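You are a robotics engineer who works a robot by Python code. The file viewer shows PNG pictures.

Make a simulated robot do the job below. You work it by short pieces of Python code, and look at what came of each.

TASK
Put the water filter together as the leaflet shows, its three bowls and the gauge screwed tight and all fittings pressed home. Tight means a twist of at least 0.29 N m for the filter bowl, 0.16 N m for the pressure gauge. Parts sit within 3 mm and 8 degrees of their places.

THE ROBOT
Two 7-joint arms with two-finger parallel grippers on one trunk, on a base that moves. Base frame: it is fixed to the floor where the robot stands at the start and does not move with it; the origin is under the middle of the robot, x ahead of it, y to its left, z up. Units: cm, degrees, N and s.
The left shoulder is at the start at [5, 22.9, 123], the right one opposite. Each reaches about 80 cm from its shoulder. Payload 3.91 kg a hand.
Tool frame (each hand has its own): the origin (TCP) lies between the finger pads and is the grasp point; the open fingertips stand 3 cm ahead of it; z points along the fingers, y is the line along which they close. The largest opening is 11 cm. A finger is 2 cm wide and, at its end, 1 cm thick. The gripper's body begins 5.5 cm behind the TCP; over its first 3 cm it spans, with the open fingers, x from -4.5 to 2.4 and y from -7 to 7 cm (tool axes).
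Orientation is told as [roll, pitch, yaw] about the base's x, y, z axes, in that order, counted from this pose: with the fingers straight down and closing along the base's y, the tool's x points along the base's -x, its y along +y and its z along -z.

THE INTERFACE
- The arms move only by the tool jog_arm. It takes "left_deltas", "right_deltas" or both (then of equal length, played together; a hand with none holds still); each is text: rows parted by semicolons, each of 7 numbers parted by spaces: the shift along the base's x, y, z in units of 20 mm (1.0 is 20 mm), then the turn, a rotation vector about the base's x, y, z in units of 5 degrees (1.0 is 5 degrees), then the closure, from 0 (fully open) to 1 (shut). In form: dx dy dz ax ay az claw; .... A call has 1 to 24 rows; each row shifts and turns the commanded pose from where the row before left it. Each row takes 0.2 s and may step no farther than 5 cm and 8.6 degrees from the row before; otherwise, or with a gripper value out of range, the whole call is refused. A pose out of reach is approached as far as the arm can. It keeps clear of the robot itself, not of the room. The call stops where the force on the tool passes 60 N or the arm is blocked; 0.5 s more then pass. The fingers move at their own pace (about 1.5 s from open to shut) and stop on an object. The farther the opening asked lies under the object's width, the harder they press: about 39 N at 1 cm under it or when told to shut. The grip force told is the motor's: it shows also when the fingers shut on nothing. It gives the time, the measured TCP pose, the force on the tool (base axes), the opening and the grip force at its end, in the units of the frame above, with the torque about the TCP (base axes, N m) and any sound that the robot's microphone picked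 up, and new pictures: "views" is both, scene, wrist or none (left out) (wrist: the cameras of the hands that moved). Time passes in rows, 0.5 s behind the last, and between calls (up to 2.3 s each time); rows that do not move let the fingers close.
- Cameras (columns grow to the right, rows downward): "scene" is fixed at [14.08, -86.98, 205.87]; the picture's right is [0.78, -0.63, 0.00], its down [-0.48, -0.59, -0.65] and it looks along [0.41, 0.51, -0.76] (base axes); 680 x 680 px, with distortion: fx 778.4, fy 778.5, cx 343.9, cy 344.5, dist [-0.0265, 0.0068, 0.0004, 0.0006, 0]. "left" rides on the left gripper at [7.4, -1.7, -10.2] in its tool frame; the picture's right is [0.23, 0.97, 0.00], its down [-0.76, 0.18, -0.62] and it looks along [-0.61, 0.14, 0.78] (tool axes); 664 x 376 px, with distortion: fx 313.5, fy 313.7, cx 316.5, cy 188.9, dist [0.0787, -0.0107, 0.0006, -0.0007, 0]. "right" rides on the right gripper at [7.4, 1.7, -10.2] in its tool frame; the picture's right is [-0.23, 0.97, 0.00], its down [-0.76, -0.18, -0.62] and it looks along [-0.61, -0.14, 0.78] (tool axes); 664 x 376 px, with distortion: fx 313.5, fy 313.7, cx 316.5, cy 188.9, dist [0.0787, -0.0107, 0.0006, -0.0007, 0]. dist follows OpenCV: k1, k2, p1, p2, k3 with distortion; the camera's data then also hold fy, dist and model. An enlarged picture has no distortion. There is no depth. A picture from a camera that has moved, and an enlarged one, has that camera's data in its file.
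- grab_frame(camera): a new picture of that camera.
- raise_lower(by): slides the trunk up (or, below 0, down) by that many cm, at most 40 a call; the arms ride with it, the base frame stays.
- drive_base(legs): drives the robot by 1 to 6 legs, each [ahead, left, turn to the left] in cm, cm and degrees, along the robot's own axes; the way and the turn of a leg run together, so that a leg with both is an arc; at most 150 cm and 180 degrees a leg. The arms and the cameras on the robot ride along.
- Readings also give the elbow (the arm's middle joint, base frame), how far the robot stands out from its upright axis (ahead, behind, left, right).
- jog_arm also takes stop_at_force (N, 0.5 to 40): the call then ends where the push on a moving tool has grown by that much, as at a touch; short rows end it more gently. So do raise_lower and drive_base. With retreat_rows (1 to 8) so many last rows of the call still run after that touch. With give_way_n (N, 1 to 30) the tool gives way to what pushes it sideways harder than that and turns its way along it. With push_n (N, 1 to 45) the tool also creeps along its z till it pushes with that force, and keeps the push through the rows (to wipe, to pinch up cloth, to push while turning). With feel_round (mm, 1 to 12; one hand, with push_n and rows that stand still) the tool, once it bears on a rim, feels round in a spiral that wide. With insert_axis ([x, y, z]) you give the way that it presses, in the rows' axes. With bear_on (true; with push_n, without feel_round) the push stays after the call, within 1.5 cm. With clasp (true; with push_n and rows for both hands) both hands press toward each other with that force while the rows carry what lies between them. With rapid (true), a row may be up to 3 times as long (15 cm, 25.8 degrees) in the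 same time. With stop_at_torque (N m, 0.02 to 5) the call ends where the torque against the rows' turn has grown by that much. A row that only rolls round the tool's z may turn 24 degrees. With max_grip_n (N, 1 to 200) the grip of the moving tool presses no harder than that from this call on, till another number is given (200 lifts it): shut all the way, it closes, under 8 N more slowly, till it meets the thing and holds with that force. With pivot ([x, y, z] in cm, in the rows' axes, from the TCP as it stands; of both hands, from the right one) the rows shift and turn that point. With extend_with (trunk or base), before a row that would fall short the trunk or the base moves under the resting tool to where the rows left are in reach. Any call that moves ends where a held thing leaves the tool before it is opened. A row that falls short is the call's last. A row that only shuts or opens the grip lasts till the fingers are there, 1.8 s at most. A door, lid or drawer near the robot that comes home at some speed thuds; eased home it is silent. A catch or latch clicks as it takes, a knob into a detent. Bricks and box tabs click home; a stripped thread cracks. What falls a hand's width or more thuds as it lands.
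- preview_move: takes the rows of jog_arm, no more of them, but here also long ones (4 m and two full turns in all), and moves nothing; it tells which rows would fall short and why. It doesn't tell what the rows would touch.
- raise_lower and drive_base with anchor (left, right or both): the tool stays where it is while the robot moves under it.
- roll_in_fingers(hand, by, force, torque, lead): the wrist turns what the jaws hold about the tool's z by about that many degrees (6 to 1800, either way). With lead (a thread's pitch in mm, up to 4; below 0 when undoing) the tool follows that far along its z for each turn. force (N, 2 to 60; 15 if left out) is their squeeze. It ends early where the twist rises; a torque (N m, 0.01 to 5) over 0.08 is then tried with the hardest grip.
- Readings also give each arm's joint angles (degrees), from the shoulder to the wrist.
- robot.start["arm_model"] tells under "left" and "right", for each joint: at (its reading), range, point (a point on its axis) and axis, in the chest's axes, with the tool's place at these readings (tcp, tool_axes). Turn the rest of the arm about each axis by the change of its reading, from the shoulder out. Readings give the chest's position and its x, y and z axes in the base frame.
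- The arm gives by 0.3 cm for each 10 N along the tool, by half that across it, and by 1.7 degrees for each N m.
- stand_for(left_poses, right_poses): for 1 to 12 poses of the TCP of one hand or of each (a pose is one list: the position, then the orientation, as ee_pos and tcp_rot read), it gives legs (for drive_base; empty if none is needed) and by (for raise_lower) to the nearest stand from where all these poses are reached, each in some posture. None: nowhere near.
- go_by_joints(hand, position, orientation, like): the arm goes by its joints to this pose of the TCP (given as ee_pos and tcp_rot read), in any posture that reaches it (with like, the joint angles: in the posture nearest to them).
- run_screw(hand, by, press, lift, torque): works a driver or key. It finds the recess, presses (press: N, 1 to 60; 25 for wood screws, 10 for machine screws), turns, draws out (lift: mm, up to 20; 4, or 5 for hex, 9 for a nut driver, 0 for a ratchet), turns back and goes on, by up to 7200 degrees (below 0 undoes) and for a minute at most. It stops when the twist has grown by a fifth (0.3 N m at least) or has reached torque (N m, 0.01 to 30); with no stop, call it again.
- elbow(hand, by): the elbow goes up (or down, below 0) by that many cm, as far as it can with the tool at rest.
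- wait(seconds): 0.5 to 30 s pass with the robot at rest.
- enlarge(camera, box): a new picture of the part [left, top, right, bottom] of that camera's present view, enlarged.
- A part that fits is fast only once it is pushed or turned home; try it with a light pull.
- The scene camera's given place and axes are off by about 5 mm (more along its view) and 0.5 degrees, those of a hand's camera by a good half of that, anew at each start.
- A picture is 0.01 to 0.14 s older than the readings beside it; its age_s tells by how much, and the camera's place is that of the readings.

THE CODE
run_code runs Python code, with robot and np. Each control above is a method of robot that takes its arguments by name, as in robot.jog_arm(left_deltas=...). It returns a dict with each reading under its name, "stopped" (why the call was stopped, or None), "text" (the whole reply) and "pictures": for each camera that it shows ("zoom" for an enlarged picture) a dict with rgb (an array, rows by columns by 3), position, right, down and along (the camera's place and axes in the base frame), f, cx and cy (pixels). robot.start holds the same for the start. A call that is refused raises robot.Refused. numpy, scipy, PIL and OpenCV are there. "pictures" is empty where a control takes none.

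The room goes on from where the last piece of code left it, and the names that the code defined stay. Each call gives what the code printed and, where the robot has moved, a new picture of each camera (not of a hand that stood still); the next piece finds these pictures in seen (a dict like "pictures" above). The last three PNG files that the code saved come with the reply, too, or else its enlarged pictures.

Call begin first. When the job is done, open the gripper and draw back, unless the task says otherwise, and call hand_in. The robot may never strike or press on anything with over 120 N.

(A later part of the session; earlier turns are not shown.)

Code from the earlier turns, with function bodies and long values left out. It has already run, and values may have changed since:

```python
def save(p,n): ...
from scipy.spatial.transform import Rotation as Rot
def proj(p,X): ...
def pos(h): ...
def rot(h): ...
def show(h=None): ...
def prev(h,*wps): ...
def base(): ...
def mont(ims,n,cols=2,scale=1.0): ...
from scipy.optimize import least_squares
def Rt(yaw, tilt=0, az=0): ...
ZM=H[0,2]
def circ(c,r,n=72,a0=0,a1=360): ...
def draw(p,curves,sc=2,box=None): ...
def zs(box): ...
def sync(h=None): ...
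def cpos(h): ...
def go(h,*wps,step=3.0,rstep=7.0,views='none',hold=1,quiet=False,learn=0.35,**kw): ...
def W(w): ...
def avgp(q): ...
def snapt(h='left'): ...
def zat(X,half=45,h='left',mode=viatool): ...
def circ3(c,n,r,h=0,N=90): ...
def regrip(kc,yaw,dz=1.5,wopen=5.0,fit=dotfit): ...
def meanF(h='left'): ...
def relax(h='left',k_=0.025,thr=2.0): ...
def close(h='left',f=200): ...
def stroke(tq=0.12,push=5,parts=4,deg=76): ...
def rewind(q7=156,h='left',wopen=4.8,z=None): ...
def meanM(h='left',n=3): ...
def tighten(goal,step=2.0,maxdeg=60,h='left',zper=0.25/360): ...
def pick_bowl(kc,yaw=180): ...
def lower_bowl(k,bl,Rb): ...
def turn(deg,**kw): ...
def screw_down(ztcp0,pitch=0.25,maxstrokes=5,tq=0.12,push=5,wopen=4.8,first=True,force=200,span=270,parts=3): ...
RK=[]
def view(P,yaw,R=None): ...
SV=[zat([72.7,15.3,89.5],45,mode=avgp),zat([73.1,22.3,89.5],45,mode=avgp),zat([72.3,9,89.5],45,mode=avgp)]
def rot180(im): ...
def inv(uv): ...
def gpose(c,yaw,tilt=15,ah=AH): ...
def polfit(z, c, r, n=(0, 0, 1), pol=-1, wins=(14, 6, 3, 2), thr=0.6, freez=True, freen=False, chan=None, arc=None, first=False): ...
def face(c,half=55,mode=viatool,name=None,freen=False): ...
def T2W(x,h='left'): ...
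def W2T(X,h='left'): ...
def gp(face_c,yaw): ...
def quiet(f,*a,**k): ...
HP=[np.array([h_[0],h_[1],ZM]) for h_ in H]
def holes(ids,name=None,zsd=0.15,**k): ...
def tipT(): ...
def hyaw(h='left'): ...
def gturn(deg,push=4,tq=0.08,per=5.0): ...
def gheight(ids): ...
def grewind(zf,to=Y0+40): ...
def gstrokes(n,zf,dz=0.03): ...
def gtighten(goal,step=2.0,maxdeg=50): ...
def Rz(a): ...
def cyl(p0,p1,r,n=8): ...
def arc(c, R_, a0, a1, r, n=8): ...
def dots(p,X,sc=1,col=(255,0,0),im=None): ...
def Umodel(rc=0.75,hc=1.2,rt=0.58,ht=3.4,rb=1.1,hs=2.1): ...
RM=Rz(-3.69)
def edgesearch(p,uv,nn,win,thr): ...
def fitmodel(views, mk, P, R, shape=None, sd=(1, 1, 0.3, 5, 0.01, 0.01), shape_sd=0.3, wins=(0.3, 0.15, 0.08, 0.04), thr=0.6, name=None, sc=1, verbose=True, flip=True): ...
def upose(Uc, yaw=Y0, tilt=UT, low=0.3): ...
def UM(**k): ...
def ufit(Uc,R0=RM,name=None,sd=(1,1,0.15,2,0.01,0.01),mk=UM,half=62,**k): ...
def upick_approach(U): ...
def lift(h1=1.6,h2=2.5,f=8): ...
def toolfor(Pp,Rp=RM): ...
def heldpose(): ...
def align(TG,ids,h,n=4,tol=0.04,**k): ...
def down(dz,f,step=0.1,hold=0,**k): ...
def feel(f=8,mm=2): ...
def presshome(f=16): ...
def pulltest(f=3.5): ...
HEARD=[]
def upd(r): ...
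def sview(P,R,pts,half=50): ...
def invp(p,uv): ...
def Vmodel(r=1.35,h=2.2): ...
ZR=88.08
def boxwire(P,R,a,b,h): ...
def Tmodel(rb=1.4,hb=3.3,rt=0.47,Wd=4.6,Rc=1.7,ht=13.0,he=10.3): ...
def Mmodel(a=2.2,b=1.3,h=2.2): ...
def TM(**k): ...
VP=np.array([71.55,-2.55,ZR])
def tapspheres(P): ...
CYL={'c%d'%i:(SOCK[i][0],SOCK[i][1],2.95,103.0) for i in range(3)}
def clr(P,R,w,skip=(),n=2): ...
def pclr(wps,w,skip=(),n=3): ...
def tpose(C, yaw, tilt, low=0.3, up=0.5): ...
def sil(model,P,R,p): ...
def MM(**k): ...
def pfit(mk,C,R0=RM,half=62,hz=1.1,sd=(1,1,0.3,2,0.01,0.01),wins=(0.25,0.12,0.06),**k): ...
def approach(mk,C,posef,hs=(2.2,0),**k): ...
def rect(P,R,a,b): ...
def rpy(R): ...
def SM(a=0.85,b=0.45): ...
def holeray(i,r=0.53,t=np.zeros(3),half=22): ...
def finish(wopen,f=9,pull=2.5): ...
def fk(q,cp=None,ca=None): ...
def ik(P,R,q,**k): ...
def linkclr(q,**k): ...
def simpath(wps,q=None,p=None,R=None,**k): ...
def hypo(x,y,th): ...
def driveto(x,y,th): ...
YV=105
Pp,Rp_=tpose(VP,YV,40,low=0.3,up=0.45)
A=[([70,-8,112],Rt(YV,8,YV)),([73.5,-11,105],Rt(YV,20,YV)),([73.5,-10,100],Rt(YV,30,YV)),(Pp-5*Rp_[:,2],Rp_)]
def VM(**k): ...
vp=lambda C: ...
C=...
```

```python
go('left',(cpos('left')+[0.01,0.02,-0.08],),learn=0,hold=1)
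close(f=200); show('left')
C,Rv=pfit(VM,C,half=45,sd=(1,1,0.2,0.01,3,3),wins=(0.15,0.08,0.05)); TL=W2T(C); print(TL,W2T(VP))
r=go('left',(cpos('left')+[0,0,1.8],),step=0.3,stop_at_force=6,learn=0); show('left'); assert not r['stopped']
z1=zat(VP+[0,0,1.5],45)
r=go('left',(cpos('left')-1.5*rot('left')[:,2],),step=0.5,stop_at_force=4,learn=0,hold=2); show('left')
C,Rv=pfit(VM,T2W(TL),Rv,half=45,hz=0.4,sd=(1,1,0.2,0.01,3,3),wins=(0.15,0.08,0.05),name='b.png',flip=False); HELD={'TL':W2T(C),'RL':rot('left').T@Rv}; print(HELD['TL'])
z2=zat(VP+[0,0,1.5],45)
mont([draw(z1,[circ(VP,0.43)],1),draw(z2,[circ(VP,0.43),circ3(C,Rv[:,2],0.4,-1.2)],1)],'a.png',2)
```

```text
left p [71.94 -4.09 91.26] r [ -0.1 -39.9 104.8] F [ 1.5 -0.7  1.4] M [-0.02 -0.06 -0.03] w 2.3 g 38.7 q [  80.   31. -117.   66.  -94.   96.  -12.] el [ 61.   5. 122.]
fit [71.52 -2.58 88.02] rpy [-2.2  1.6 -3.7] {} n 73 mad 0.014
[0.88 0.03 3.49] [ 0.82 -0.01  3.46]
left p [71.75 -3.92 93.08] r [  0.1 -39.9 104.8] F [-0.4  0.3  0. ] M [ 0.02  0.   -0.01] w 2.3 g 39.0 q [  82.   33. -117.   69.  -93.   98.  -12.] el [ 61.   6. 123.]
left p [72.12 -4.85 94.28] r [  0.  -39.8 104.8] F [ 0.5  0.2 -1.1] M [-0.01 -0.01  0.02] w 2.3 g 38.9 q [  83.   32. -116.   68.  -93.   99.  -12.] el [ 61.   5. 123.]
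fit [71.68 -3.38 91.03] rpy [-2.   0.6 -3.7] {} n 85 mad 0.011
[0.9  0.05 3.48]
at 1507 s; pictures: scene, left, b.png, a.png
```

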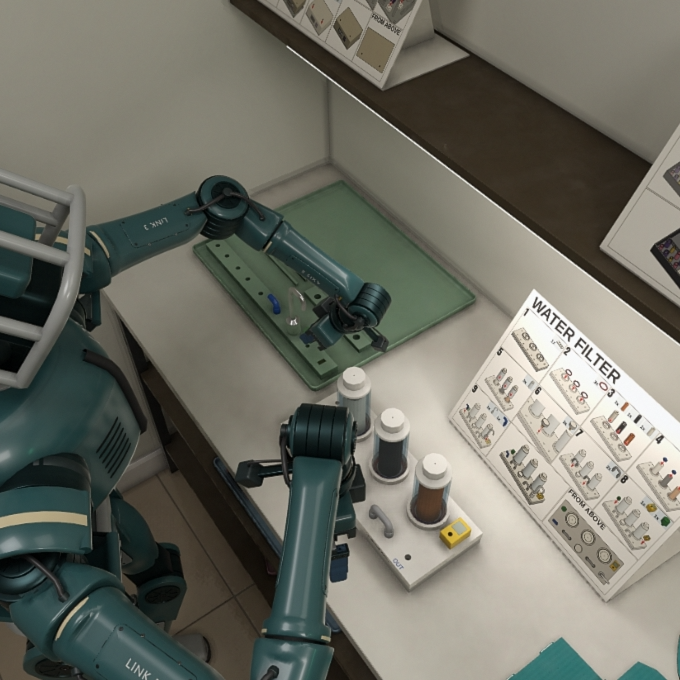

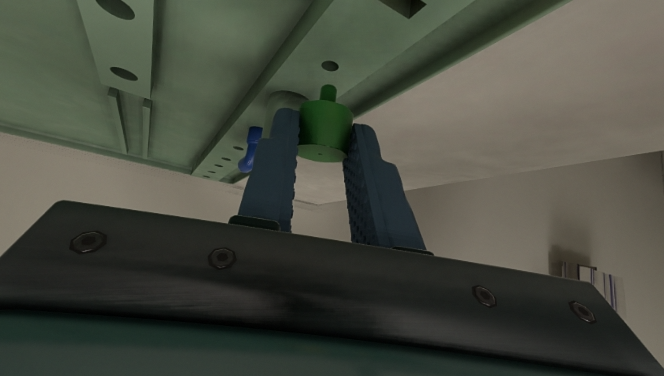

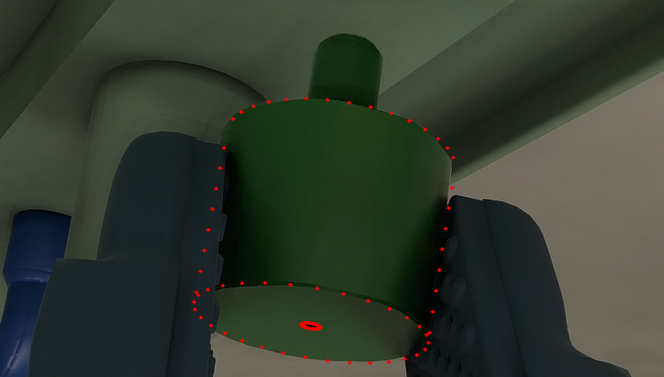

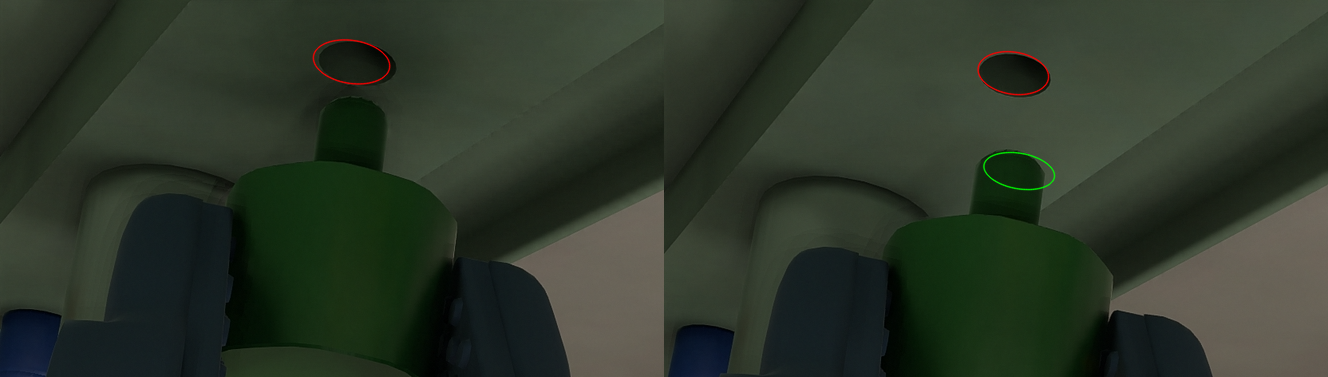

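```python
def VH(rs=0.4,ls=1.28,r=1.27,h=1.98):
    return {'tubes':cyl([0,0,-ls+0.2],[0,0,-0.45],rs,10)+cyl([0,0,0.08],[0,0,0.4],r,3),'rims':[([0,0,0],r,'near'),([0,0,h],r,'near'),([0,0,h],0.1,'all'),([0,0,-ls+0.1],rs-0.02,'near')]}
z=zat(T2W(TL)+[0,0,0.4],42)
C,Rv=fitmodel([z],VH,T2W(TL),RM,shape=dict(rs=0.4,ls=1.28),sd=(0.3,0.3,0.2,0.01,2,2),wins=(0.15,0.08,0.05),name='a.png',flip=False,sc=2)
print(W2T(C)); HELD={'TL':W2T(C),'RL':rot('left').T@Rv}; del CYL['valve']
Pq,Rq=toolfor(HP[7],Rz(266.3-YV)@RM); print(Pq,np.round(rpy(Rq),1))
B=[([73.5,-9,97],Rp_),([73.5,-11,105],Rt(YV,20,YV)),([73,-10,111],Rt(130,8,130)),([71,-11,112],Rt(200,8,200)),([68,-12,112],Rt(266.3,12,266.3)),([66.5,-15,106],Rt(266.3,30,266.3)),(Pq+[-0.2,0.4,7.5],Rq),(Pq+[0,0,3.5],Rq)]
print(prev('left',*B,(Pq,Rq))); print(pclr(B+[(Pq,Rq)],2.5,n=4)); simpath(B+[(Pq,Rq)]);
```

```text
fit [71.71 -3.31 91.02] rpy [-1.2 -0.9 -3.7] {'rs': 0.38, 'ls': 1.36} n 96 mad 0.009
[0.86 0.   3.52]
[ 66.68 -16.54  92.88] [  0.7 -41.2 -94.3]
every row is in reach
[(1.3, 'finger', 's0', (67, -17, 93)), (2.1, 'finger', 'c0', (67, -17, 93)), (3.1, 'cam', 'tap', (67, -17, 96)), (4.0, 'housing', 'k0', (74, -9, 97))]
[74. -9. 97.] q [  85.   25. -115.   60.  -91.  103.  -14.] limit margin 12 elbow [ 61.   2. 124.] (4.7, 'wristhub', 'k0')
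[ 74. -11. 105.] q [  95.   38. -107.   79.  -87.   97.  -10.] limit margin 13 elbow [ 61.   8. 129.] (7.3, 'wristhub', 'k0')
[ 73. -10. 111.] q [ 100.   48. -101.   87.  -81.   95.   13.] limit margin 18 elbow [ 59.  14. 131.] (16.2, 'wristhub', 'k0')
[ 71. -11. 112.] q [ 102.   52. -101.   92.  -75.   89.   84.] limit margin 20 elbow [ 59.  16. 132.] (22.1, 'wristhub', 'k0')
[ 68. -12. 112.] q [ 105.   60. -104.  106.  -78.   76.  157.] limit margin 15 elbow [ 57.  20. 132.] (23.2, 'wristhub', 'k0')
[ 66. -15. 106.] q [  93.   65. -104.  110.  -78.   52.  151.] limit margin 17 elbow [ 56.  22. 128.] (15.5, 'wristhub', 'tap')
[ 66. -16. 100.] q [  81.   65. -104.  106.  -72.   35.  137.] limit margin 27 elbow [ 55.  22. 125.] (7.7, 'wristhub', 'tap')
[ 67. -17.  96.] q [  76.   62. -104.  102.  -71.   31.  133.] limit margin 37 elbow [ 56.  21. 123.] (4.1, 'wristhub', 'tap')
[ 67. -17.  93.] q [  72.   59. -105.   98.  -69.   28.  128.] limit margin 42 elbow [ 56.  20. 122.] (1.2, 'wristhub', 'tap')
at 1507 s; pictures: scene, a.png
```

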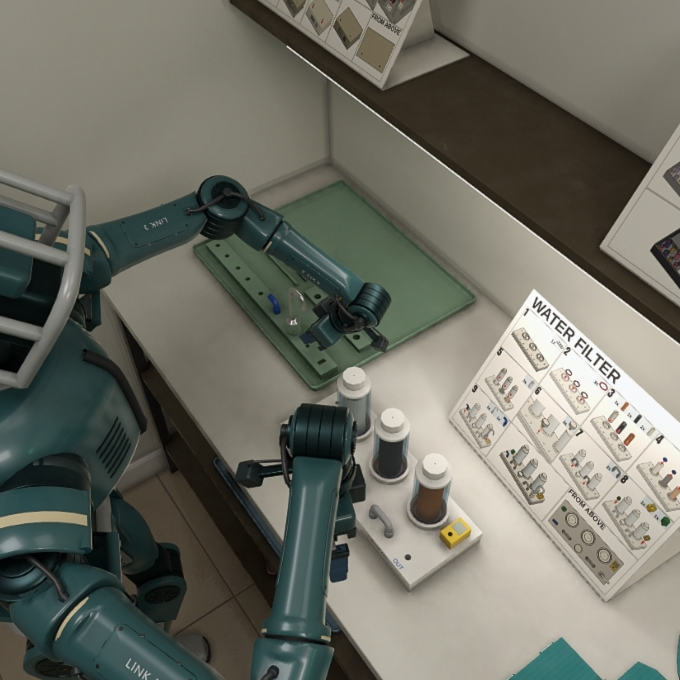

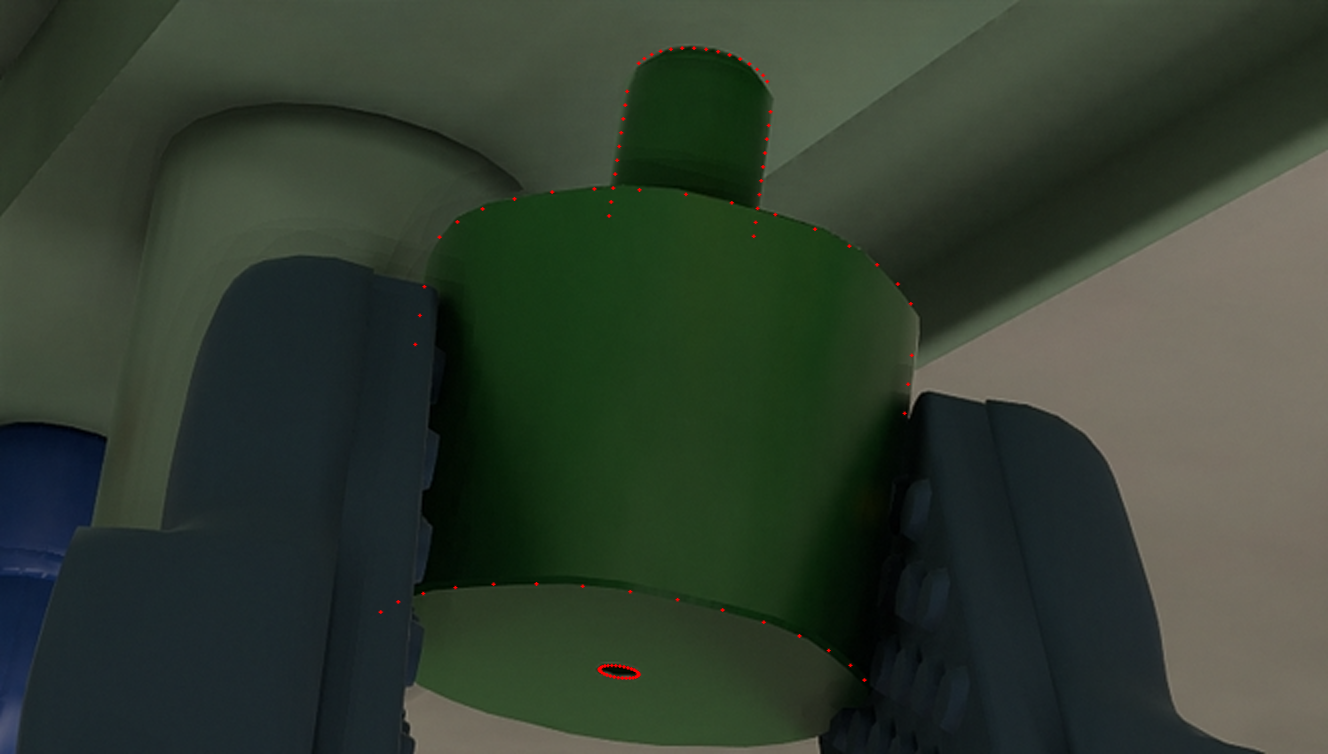

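```python
YP=273
Pq,Rq=toolfor(HP[7],Rz(YP-YV)@RM)
B=[([73.5,-9,97],Rp_),([73.5,-11,105],Rt(YV,20,YV)),([73,-10,111],Rt(130,8,130)),([71,-11,112],Rt(200,8,200)),([68,-12,112],Rt(266.3,12,266.3)),([66.3,-15,106],Rt(YP,30,YP)),(Pq+[-0.2,0.4,7.5],Rq),(Pq+[0,0,3.5],Rq)]
pv=prev('left',*B,(Pq,Rq)); print(pv); print(pclr(B+[(Pq,Rq)],2.5,n=4)); print(quiet(simpath,B+[(Pq,Rq)]), linkclr(quiet(simpath,B+[(Pq,Rq)]))); assert pv=='every row is in reach'
r=go('left',*B[:2],step=1.5,rstep=4); r=go('left',*B[2:6],step=2); show('left')
r=go('left',*B[6:],step=1.0,rstep=3,stop_at_force=4,hold=2); go('left',(None,),hold=1); show('left')
TG=HP[7].copy()
save(snapt(),'a.png'); save(zs([255,240,395,420]),'b.png')
```

```text
every row is in reach
[(1.1, 'finger', 's0', (66, -17, 93)), (2.0, 'finger', 'c0', (66, -17, 93)), (3.0, 'finger', 'k0', (66, -17, 96)), (4.1, 'finger', 'tap', (73, -6, 95))]
[  73.88   60.21 -108.21  101.63  -80.71   22.25  144.69] (2.2, 'wristhub', 'tap')
left p [ 66.15 -14.81 106.09] r [  0.2 -30.  -87. ] F [ 0.  -0.5  0. ] M [ 0.02 -0.01 -0.01] w 2.3 g 39.4 q [  94.   66. -106.  114.  -85.   49.  163.] el [ 55.  22. 128.]
left p [ 66.57 -16.42  96.29] r [  0.7 -41.1 -87.4] F [-0.6  0.  -0.7] M [-0.01  0.    0.01] w 2.3 g 39.3 q [  77.   62. -107.  105.  -83.   26.  149.] el [ 56.  21. 124.]
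at 1521 s; pictures: scene, left, a.png, b.png
```

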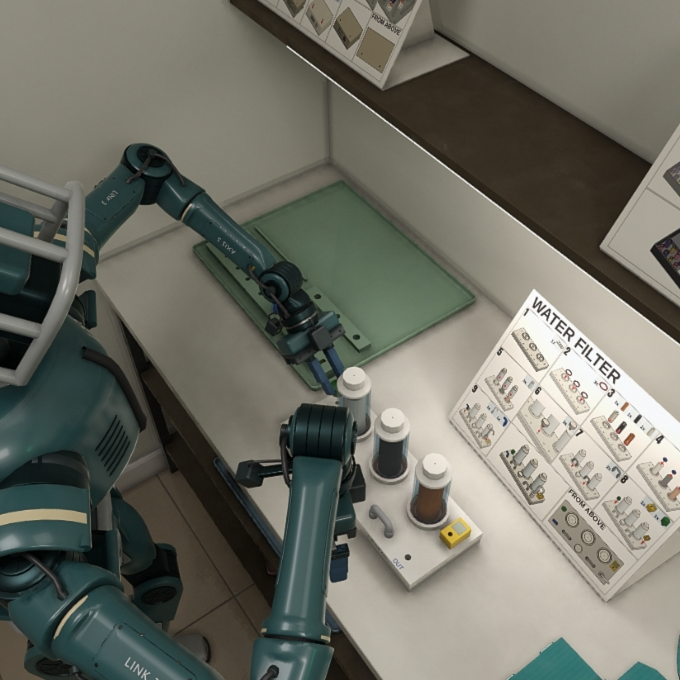

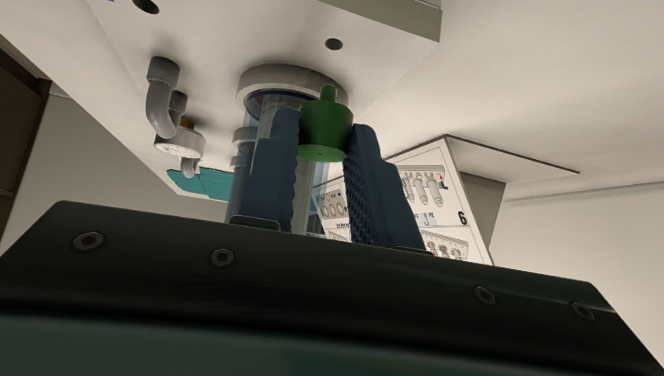

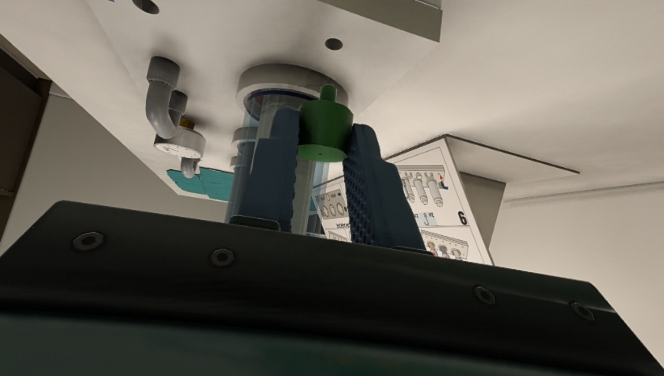

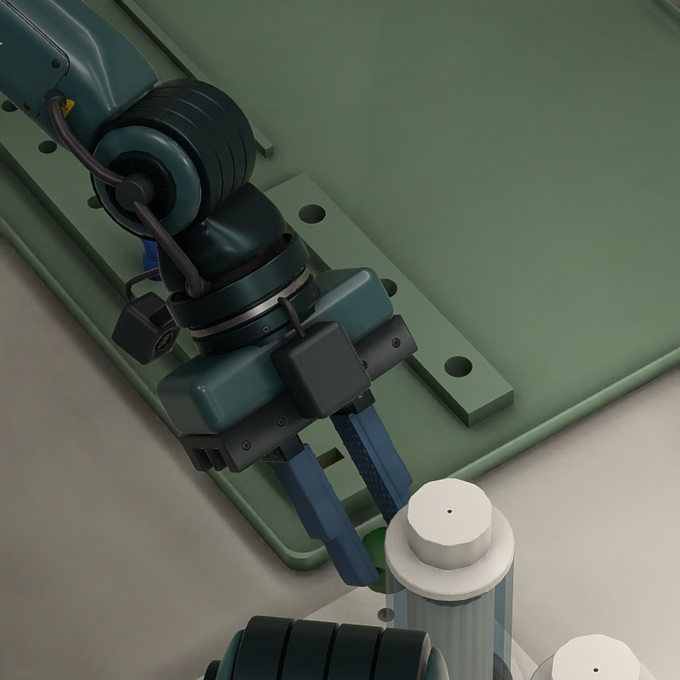

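```python
r=go('left',(cpos('left')+[0,0,-1.1],),step=0.5,stop_at_force=3,hold=2,learn=0)
t=holes([0,7],'b.png')
z=zat(T2W(HELD['TL'])+[0,0,0.4],42)
C,Rv=fitmodel([z],lambda:VH(rs=0.385,ls=1.36),*heldpose(),sd=(0.3,0.3,0.2,0.01,2,2),wins=(0.15,0.08,0.05)); print(W2T(C),HELD['TL'])
t,d=align(TG,[0,7],2.1,n=4,tol=0.035)
r=down(0.55,3,step=0.2)
z1=zat(TG+[0,0,0.7],30)
r=down(2.0,4)
z2=zat(TG+[0,0,0.7],30); mont([z1['rgb'],z2['rgb']],'a.png',2)
```

```text
manifold offset [-0.06  0.13  0.01] res [0.002, 0.002]
fit [ 66.55 -18.28  91.98] rpy [  0.2  -0.1 164.6] {} n 92 mad 0.007
[0.83 0.   3.58] [0.86 0.   3.52]
need [-0.01  0.14 -0.24] offset [-0.06  0.13  0.01]
need [-0.    0.01 -0.04] offset [-0.    0.01  0.  ]
left p [ 66.61 -16.44  94.54] r [  0.8 -41.2 -87.4] F [-0.1 -0.8 -0.2] M [0.   0.03 0.01] w 2.3 g 39.4 q [  74.   61. -107.  103.  -82.   24.  147.] el [ 56.  21. 123.]
  part rel [0.14 0.1  1.66]
  ** SOUND heard: snap
  >> heard: snap | stopped in row 18 (left hand): the force on the tool changed by as much as was asked; the commanded pose now lies on the row's line, as far along as the tool got
left p [ 66.5  -16.5   92.85] r [  0.9 -41.  -87.6] F [-0.5 -1.3  0.1] M [ 0.07 -0.03 -0.01] w 2.3 g 38.7 q [  72.   60. -107.  101.  -82.   22.  146.] el [ 56.  20. 123.]
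  part rel [ 0.03  0.06 -0.03]
at 1528 s; pictures: scene, left, b.png, a.png
```

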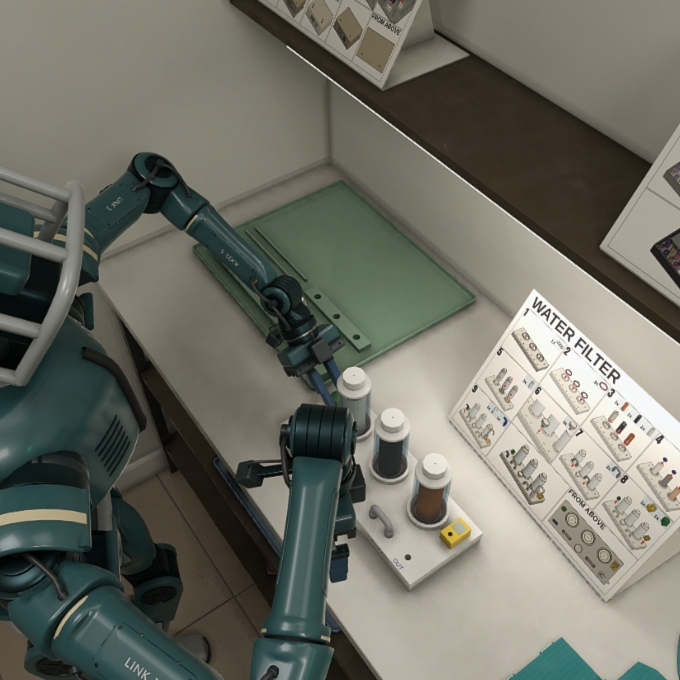

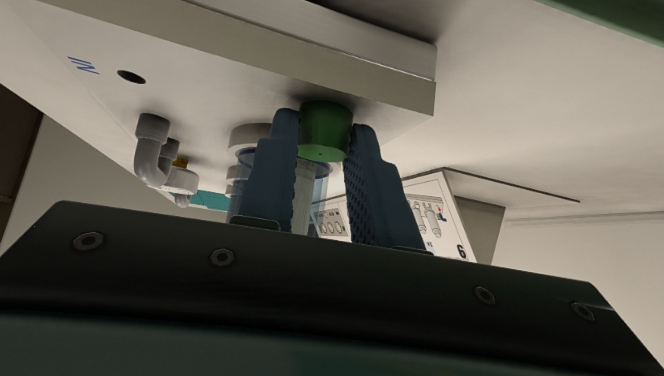

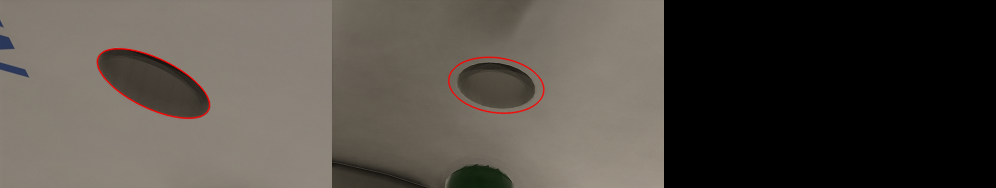

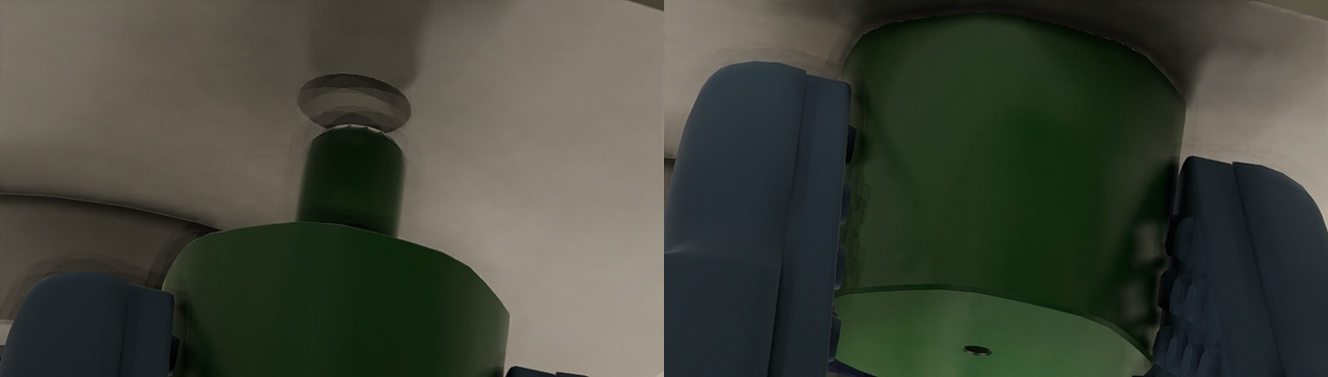

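```python
finish(3.5,f=8)
r=go('left',(cpos('left')+[0,0,2.8],),step=0.7,stop_at_force=4,hold=2,learn=0); show('left')
t=quiet(holes,[0],zsd=0.01); C,Rv=pfit(VM,TG,half=45,sd=(1,1,0.3,0.01,2,2),name='a.png',flip=False); print(C-TG,t)
CYL['valve']=(TG[0],TG[1],1.3,ZM+2.0)
B=[(Pq+[-0.2,0.4,8],Rq),([66.3,-14.5,106],Rt(YP,30,YP)),([68,-11,112],Rt(266.3,15,266.3))]
print(pclr(B,3.5)); r=go('left',*B,step=1.5,rstep=4); show('left'); print(HEARD)
save(zs([255,260,395,420]),'b.png')
```

```text
>> stopped in row 8 (left hand): the force on the tool changed by as much as was asked; the commanded pose now lies on the row's line, as far along as the tool got
left p [ 66.5  -16.49  92.84] r [  1.2 -41.  -87.7] F [-1.2 -0.6  0.9] M [ 0.01 -0.15 -0.03] w 2.3 g 39.1 q [  72.   60. -107.  101.  -82.   22.  146.] el [ 56.  20. 123.]
  part rel [ 0.04  0.07 -0.04]
pull 0.23 [-0.1, -2.37, -2.63] moved [ 0.   -0.01  0.  ]
  rest [-1.53, 0.15, -1.05]
left p [ 66.5  -16.5   92.84] r [  0.9 -41.2 -87.5] F [-2.7  0.2 -1. ] M [ 0.05 -0.09  0.03] w 2.3 g 39.5 q [  72.   60. -107.  101.  -82.   22.  146.] el [ 56.  20. 123.]
sounds []
left p [ 66.6  -16.45  95.67] r [  0.9 -41.2 -87.9] F [-0.1  0.2 -0.3] M [ 0.04  0.   -0.01] w 3.53 g 0.0 q [  75.   62. -106.  104.  -83.   26.  147.] el [ 56.  21. 123.]
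fit [ 66.68 -18.03  89.74] rpy [ 0.7 -0.5 -3.7] {} n 91 mad 0.009
[0.08 0.19 0.08] [ 0.08  0.05 -0.  ]
[(2.2, 'finger', 'c0', (66, -16, 97)), (2.8, 'finger', 'valve', (66, -16, 97)), (3.3, 'finger', 'k0', (66, -16, 99))]
left p [ 68.02 -11.1  112.17] r [  0.  -15.  -93.5] F [ 0.2 -0.3  0.3] M [ 0.04 -0.02  0.02] w 3.53 g 0.0 q [100.  63. -99. 108. -79.  75. 155.] el [ 55.  21. 131.]
[(1473.6, 'heard: snap'), (1528.4, 'heard: snap')]
at 1540 s; pictures: scene, left, a.png, b.png
```

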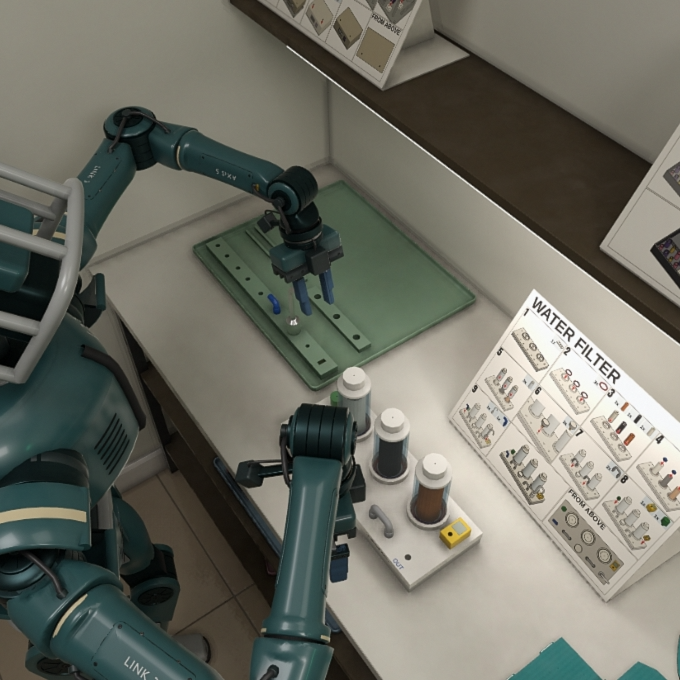

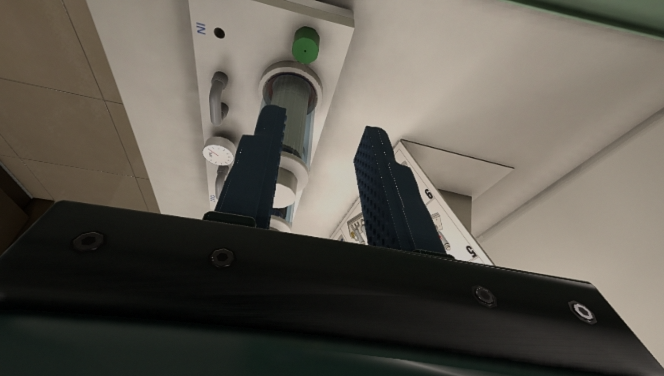

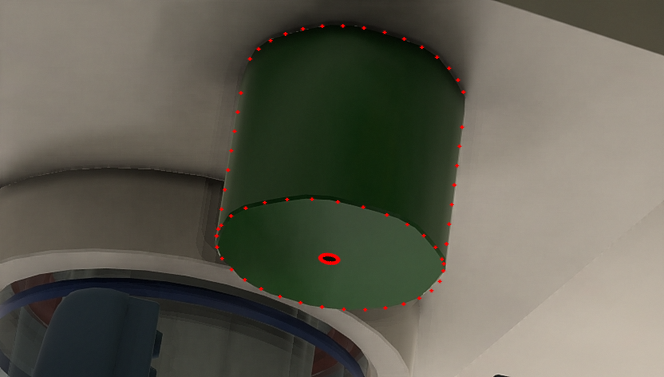

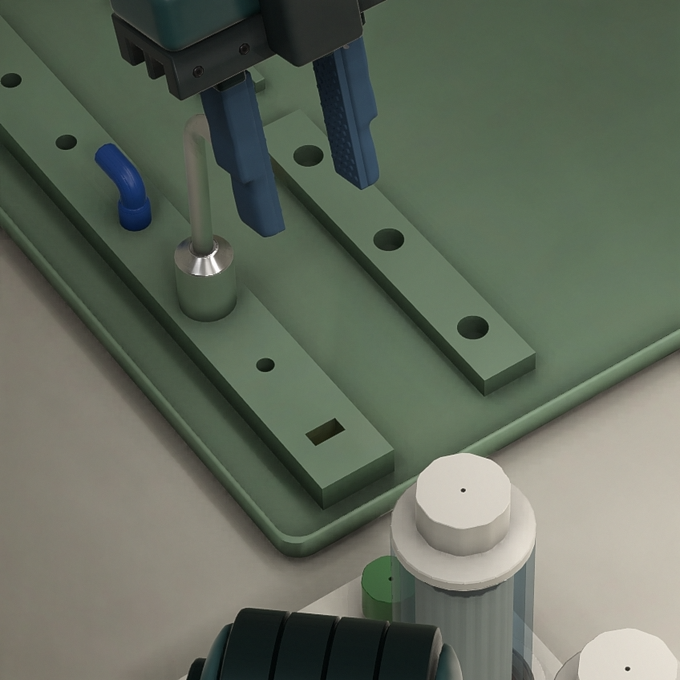

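```python
def Emodel(rc=0.79,hc=1.2,rt=0.58,ht=3.0,rb=0.95,L=2.9,stem=False):
    t=cyl([0,0,0.15],[0,0,hc-0.1],rc,6)+cyl([0,0,hc+0.5],[0,0,ht-rb],rt,3)+arc([0,rb,ht-rb],rb,100,170,rt,6)+cyl([0,rb,ht],[0,L-0.1,ht],rt,10)
    if stem: t+=cyl([0,0,-1.1],[0,0,-0.5],0.5,6)
    a=np.radians(np.arange(0,360,30)); E=[]
    m={'tubes':t,'rims':[([0,0,0],rc,'near')],'pts':[([rt*np.cos(x),L,ht+rt*np.sin(x)],[np.cos(x),0,np.sin(x)]) for x in a]}
    return m
_sil=sil
def sil(model,P,R,p):
    X,N=_sil(model,P,R,p)
    if model.get('pts'):
        X=np.vstack([X,P+np.array([a for a,b in model['pts']])@R.T]); N=np.vstack([N,np.array([b for a,b in model['pts']])@R.T])
    return X,N
EP,RE=fitmodel([SV[2],RK[2],RK[3],RK[6]],Emodel,[72.3,8.9,ZR],RM,shape=dict(ht=2.9,rb=0.95,L=2.8),sd=(1,1,0.02,3,0.01,0.01),wins=(0.4,0.25,0.12,0.08),name='a.png')
ET=25
def epose(C,yaw=266.3,tilt=ET):
    R=Rt(yaw,tilt,yaw); return np.array(C)+RM@np.array([0,-0.1,1.6+np.sin(np.radians(tilt))])-3*R[:,2],R
Pe,Re=epose(EP); Pf,Rf=epose(HP[0])
print(clr(Pe,Re,2.4,skip=['elbow']),clr(Pf,Rf,2.4,n=3))
E=[([71,2,112],Rt(266.3,20,266.3)),(Pe+[0,3,17],Re),(Pe+[0,1,5],Re),(Pe,Re),(Pe+[0,2,17],Re),([64,-5,110],Re),(Pf+[0,2,15],Re),(Pf,Rf)]
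simpath(E);
```

```text
fit [72.26  8.96 88.08] rpy [ 0.  -0.  -3.1] {'ht': 2.68, 'rb': 0.74, 'L': 2.41} n 304 mad 0.036
[(4.3, 'finger', 'tap'), (5.5, 'body', 'tap')] [(1.0, 'body', 'c0'), (2.1, 'body', 'k0'), (2.6, 'housing', 'c0')]
[ 71.   2. 112.] q [100.  82. -98. 102. -73.  78. 130.] limit margin 21 elbow [ 49.  28. 129.] (22.2, 'wristhub', 'tap')
[ 72.  13. 110.] q [  98.   92. -100.   90.  -66.   80.  107.] limit margin 35 elbow [ 45.  31. 128.] (23.0, 'wristhub', 'tap')
[72. 11. 98.] q [  86.   85. -111.   86.  -61.   58.   99.] limit margin 36 elbow [ 48.  29. 128.] (15.7, 'wristhub', 'tap')
[72. 10. 93.] q [  80.   80. -114.   82.  -57.   50.   95.] limit margin 33 elbow [ 50.  28. 127.] (11.9, 'wristhub', 'tap')
[ 72.  12. 110.] q [  99.   91. -101.   91.  -67.   79.  108.] limit margin 34 elbow [ 45.  31. 128.] (13.3, 'wristhub', 'tap')
[ 64.  -5. 110.] q [  98.   83. -102.  120.  -77.   66.  145.] limit margin 24 elbow [ 49.  29. 129.] (20.2, 'wristhub', 'tap')
[ 58. -16. 109.] q [  98.   65. -103.  127.  -88.   59.  173.] limit margin -1 elbow [ 56.  22. 130.] (20.3, 'wristhub', 'tap')
[ 58. -18.  94.] q [  80.   54. -112.  116. -109.   41.  178.] limit margin -6 elbow [ 58.  17. 124.] (8.9, 'wristhub', 'c0')
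at 1540 s; pictures: a.png
```

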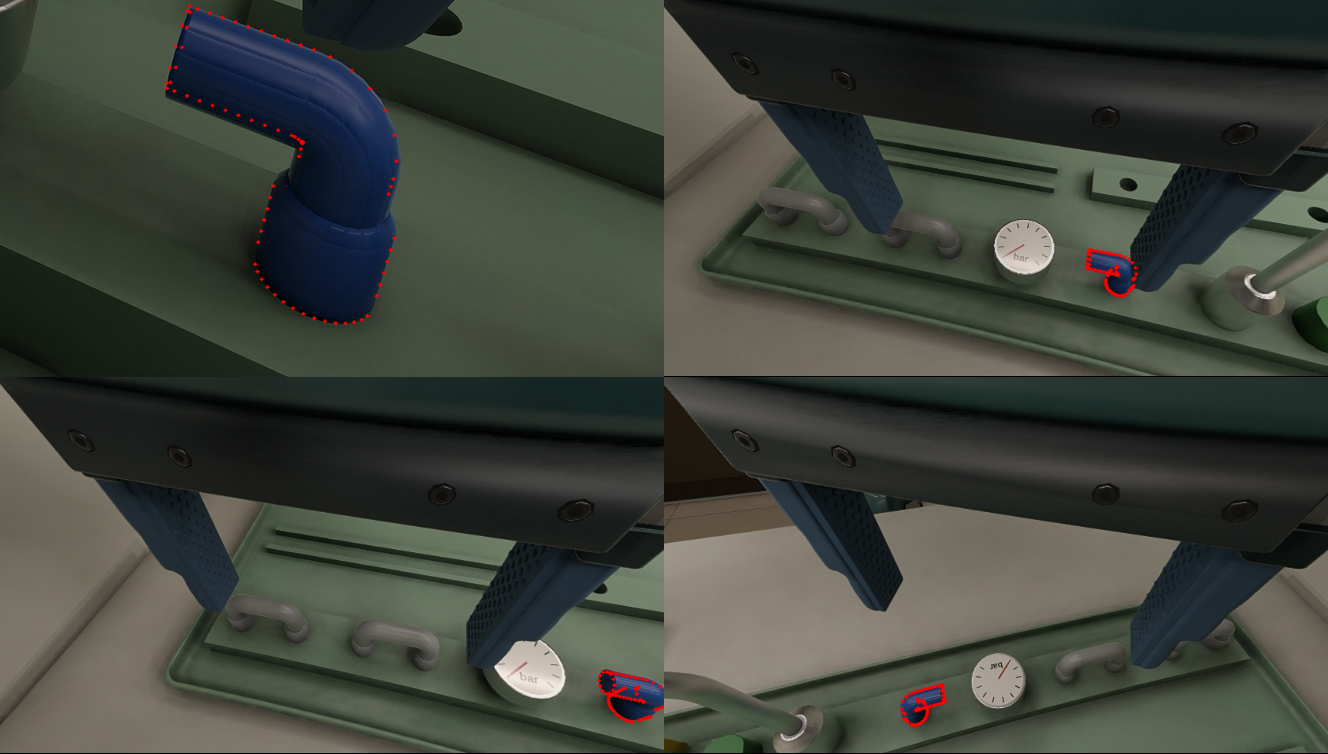

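```python
_,_=fitmodel([SV[2]],Emodel,EP,RM,shape=dict(ht=2.7,rb=0.8,L=2.4,rt=0.58),sd=(1,1,0.02,0.5,0.01,0.01),wins=(0.12,0.06))
def EM(**k):
    d=dict(ht=2.7,rb=0.8,L=2.4); d.update(k); return Emodel(**d)
def epose(C,yaw=266.3,tilt=ET):
    R=Rt(yaw,tilt,yaw); return np.array(C)+RM@np.array([0,0.0,1.55+np.sin(np.radians(tilt))])-3*R[:,2],R
Pe,Re=epose(EP)
E=[([71,2,112],Rt(266.3,20,266.3),W(2.6)),(Pe+[0,3,17],Re),(Pe+[0,0.5,4],Re)]
print(prev('left',*E,(Pe,Re)),pclr(E+[(Pe,Re)],2.6,skip=['elbow']))
r=go('left',*E[:2],step=2); r=go('left',E[2],step=1.5,stop_at_force=4,hold=2); go('left',(None,),hold=1); show('left')
C,Rv=pfit(EM,EP,half=45,hz=1.6,sd=(1,1,0.2,3,0.01,0.01),name='a.png',flip=False,sc=2)
```

```text
fit [72.25  8.96 88.08] rpy [ 0.  -0.  -3.7] {'ht': 2.67, 'rb': 0.71, 'L': 2.4, 'rt': 0.59} n 77 mad 0.006
every row is in reach [(4.4, 'finger', 'tap', (72, 10, 93)), (12.1, 'finger', 'c0', (68, -9, 112))]
left p [72.35 10.61 96.89] r [ -0.2 -25.1 -93.6] F [ 0.8  0.8 -0.1] M [-0.02  0.02 -0.01] w 2.62 g 0.1 q [  79.   85. -103.   86.  -62.   58.  100.] el [ 48.  29. 127.]
fit [72.19  9.77 89.02] rpy [ 0.  -0.  -2.9] {} n 67 mad 0.017
at 1550 s; pictures: scene, left, a.png
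```

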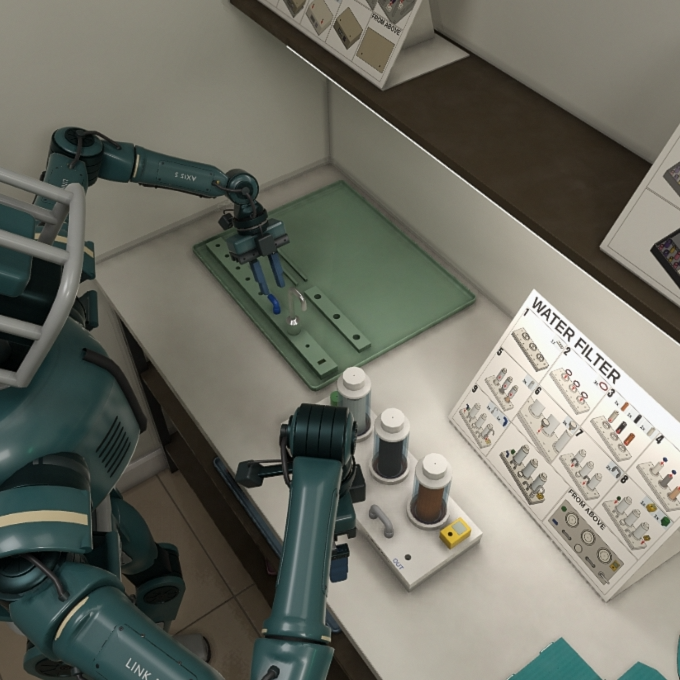

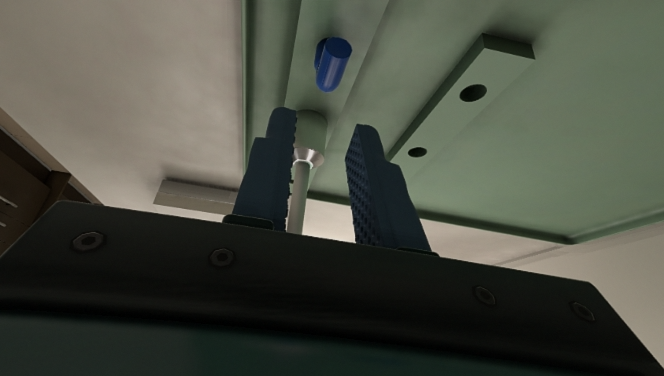

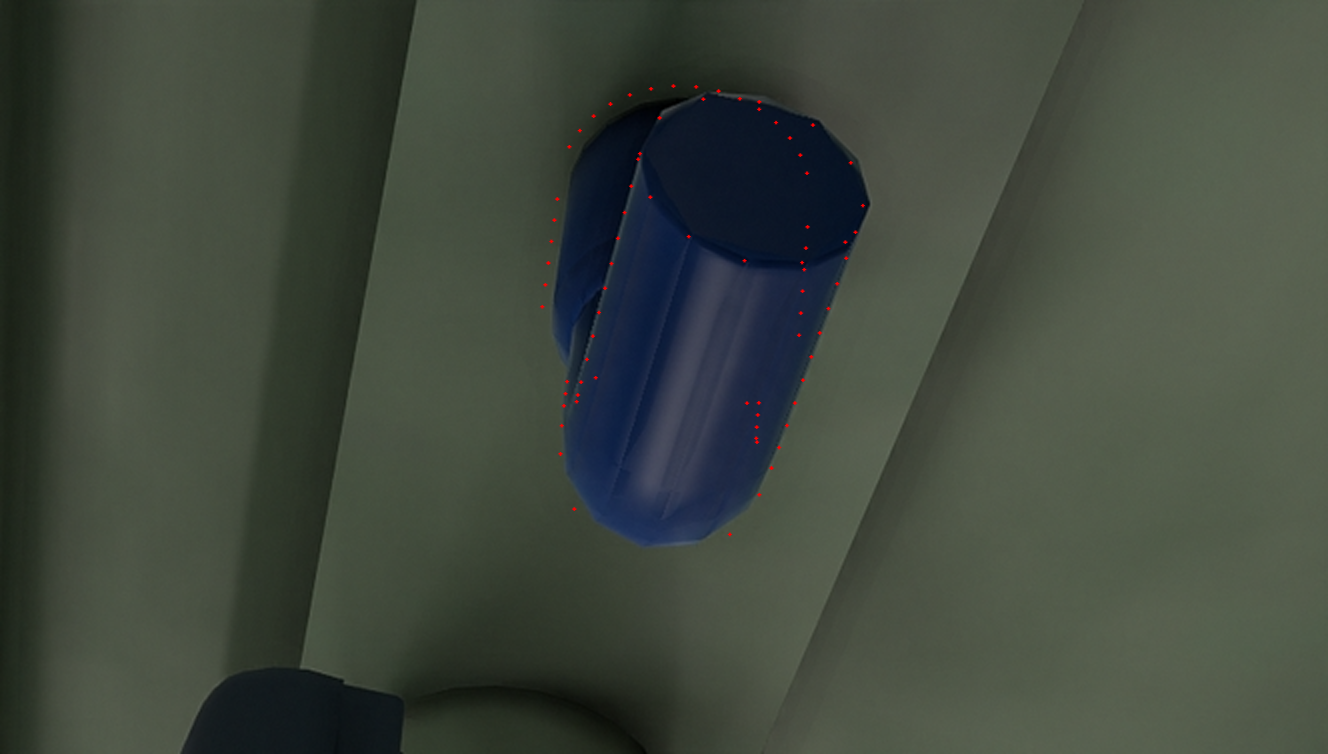

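```python
def hidden(m,P,R,p,X):
    if not m['tubes']: return np.zeros(len(X),bool)
    o=np.array(p['position']); T=m['tubes']; Cs=[];rs=[]
    for (a,Ta,ra),(b,Tb,rb) in zip(T[:-1],T[1:]):
        if abs(ra-rb)<1e-6 and np.linalg.norm(a-b)<0.9:
            for s in (0,0.5,1): Cs.append(a+(b-a)*s); rs.append(ra)
    Cs=P+np.array(Cs)@R.T; rs=np.array(rs); v=o-X; v/=np.linalg.norm(v,axis=1)[:,None]
    D=Cs[None]-X[:,None]; s=(D*v[:,None]).sum(2); dist=np.linalg.norm(D-s[...,None]*v[:,None],axis=2)
    return ((s>0.9)&(dist<rs-0.02)).any(1)
def fitmodel(views,mk,P,R,shape=None,sd=(1,1,0.3,5,0.01,0.01),shape_sd=0.3,wins=(0.3,0.15,0.08,0.04),thr=0.6,name=None,sc=1,verbose=True,flip=True,occl=True):
    shape=dict(shape or {}); keys=list(shape); P0=np.array(P,float); R0_=R; x=np.zeros(6+len(keys)); SD=np.r_[sd,[shape_sd]*len(keys)]
    def st(x): return P0+x[:3],Rot.from_rotvec([x[4],x[5],x[3]],degrees=True).as_matrix()@R0_,mk(**{k:shape[k]+x[6+i] for i,k in enumerate(keys)})
    for w in wins:
        Pp,Rr,m=st(x); E=[]
        for p in views:
            X,N=sil(m,Pp,Rr,p); uv=proj(p,X); nn=proj(p,X+0.01*N)-uv; nn/=np.linalg.norm(nn,axis=1)[:,None]
            s_=p['f']/np.linalg.norm(Pp-p['position']); e=edgesearch(p,uv,nn,max(1.5,w*s_),thr); ok=~np.isnan(e[:,0])
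            if occl: ok&=~hidden(m,Pp,Rr,p,X)
            E.append((p,ok,e[ok],nn[ok],s_))
        def res(x):
            Pp,Rr,m=st(x); return np.concatenate([((proj(p,sil(m,Pp,Rr,p)[0])[ok]-e)*nn).sum(1)/s_ for p,ok,e,nn,s_ in E])/0.02
        c_=max(1.0,w/0.06)
        def rob(y):
            x=y*SD; r=res(x); return np.r_[np.sign(r)*c_*np.sqrt(np.log1p((r/c_)**2)),y*2]
        s=least_squares(rob,x/SD,diff_step=None); x=s.x*SD
    rr=res(x)*0.02; Pp,Rr,m=st(x); e=Rot.from_matrix(Rr).as_euler('xyz',degrees=True)
    if verbose: print('fit',np.round(Pp,2),'rpy',np.round(e,1),{k:round(float(shape[k]+x[6+i]),2) for i,k in enumerate(keys)},'n',len(rr),'mad',round(float(np.median(abs(rr))),3))
    if name: mont([(rot180 if flip else (lambda a:a))(dots(p,sil(m,Pp,Rr,p)[0][ok],sc)) for p,ok,_,_,_ in E],name,2 if len(views)>1 else 1)
    return Pp,Rr
def EM(**k):
    d=dict(ht=2.68,rb=0.75,L=2.4,rt=0.59); d.update(k); return Emodel(**d)
C,Rv=pfit(EM,EP,half=45,hz=1.6,sd=(1,1,0.05,3,0.01,0.01),name='a.png',flip=False,sc=2)
```

```text
fit [72.27  8.95 88.1 ] rpy [ 0.  -0.  -4.6] {} n 54 mad 0.015
at 1550 s; pictures: a.png
```

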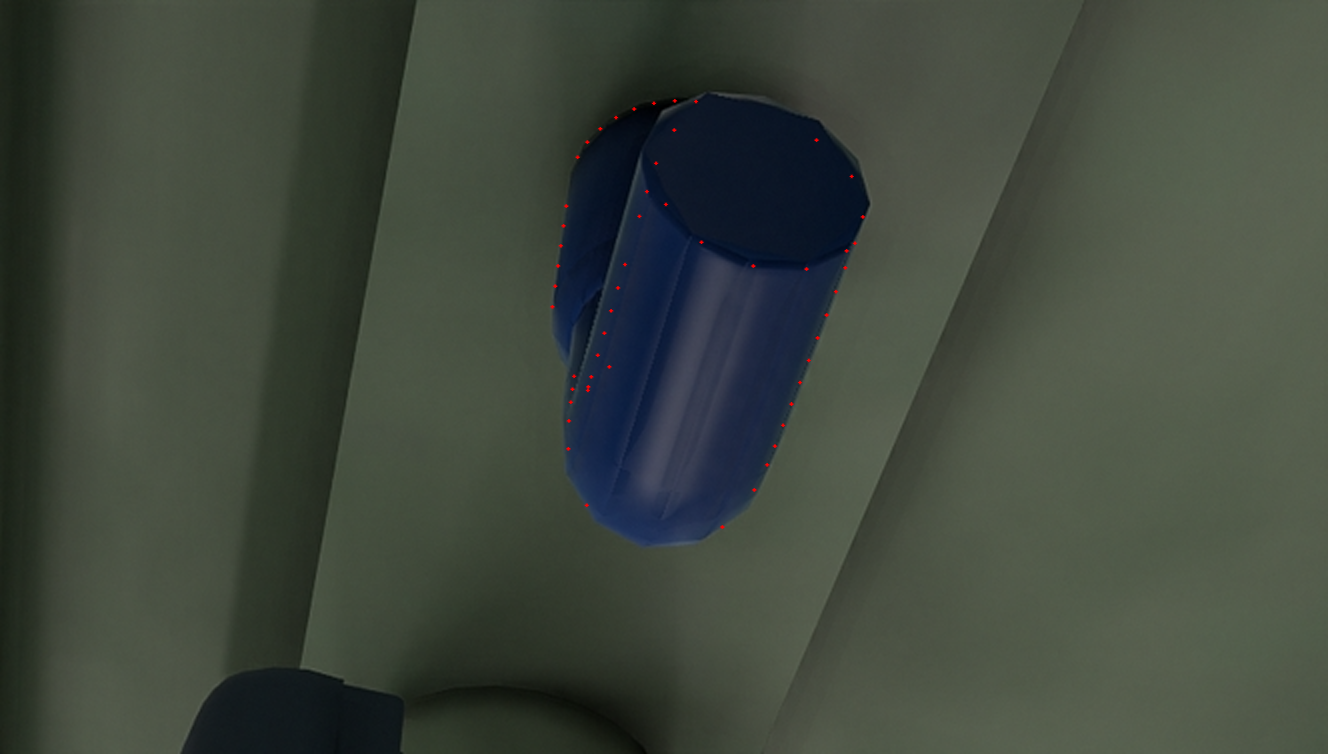

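```python
def EM(**k):
    d=dict(ht=2.68,rb=0.75,L=2.42,rt=0.61); d.update(k); return Emodel(**d)
efit=lambda C,**k: pfit(EM,[C[0],C[1],ZR],half=45,hz=1.6,sd=(1,1,0.06,1,0.01,0.01),**k)
for hgt in (2.0,0):
    P,R=epose(C); d=P+[0,0,hgt]-pos('left'); print('need',d)
    r=go('left',(cpos('left')+d,),step=0.6,stop_at_force=3,learn=0,hold=2); assert not r['stopped']
    C,Rv=efit(C,name='a.png',flip=False,sc=2)
for i in range(2):
    P,R=epose(C); d=P-pos('left'); print('need',d,W2T(C))
    if abs(d@rot('left')[:,1])<0.04 and np.linalg.norm(d)<0.13: break
    r=go('left',(cpos('left')+d*0.9,),stop_at_force=3,learn=0,hold=2); C,Rv=efit(C,name='a.png',flip=False,sc=2)
show('left'); save(zs([255,280,295,320]),'b.png')
```

```text
need [-0.   -0.39 -2.1 ]
fit [72.17  8.95 88.1 ] rpy [ 0.  -0.  -3.4] {} n 57 mad 0.012
need [ 0.02 -0.01 -1.93]
fit [72.15  9.2  88.08] rpy [-0.  -0.  -3.1] {} n 62 mad 0.019
need [-0.03  0.1   0.06] [ 0.9  -0.02  4.69]
left p [72.26 10.37 92.71] r [ -0.2 -25.1 -93.6] F [ 1.1 -0.9 -0.5] M [ 0.   -0.02  0.01] w 2.62 g 0.0 q [  74.   81. -105.   83.  -59.   52.   97.] el [ 49.  28. 125.]
at 1553 s; pictures: scene, left, a.png, b.png
```

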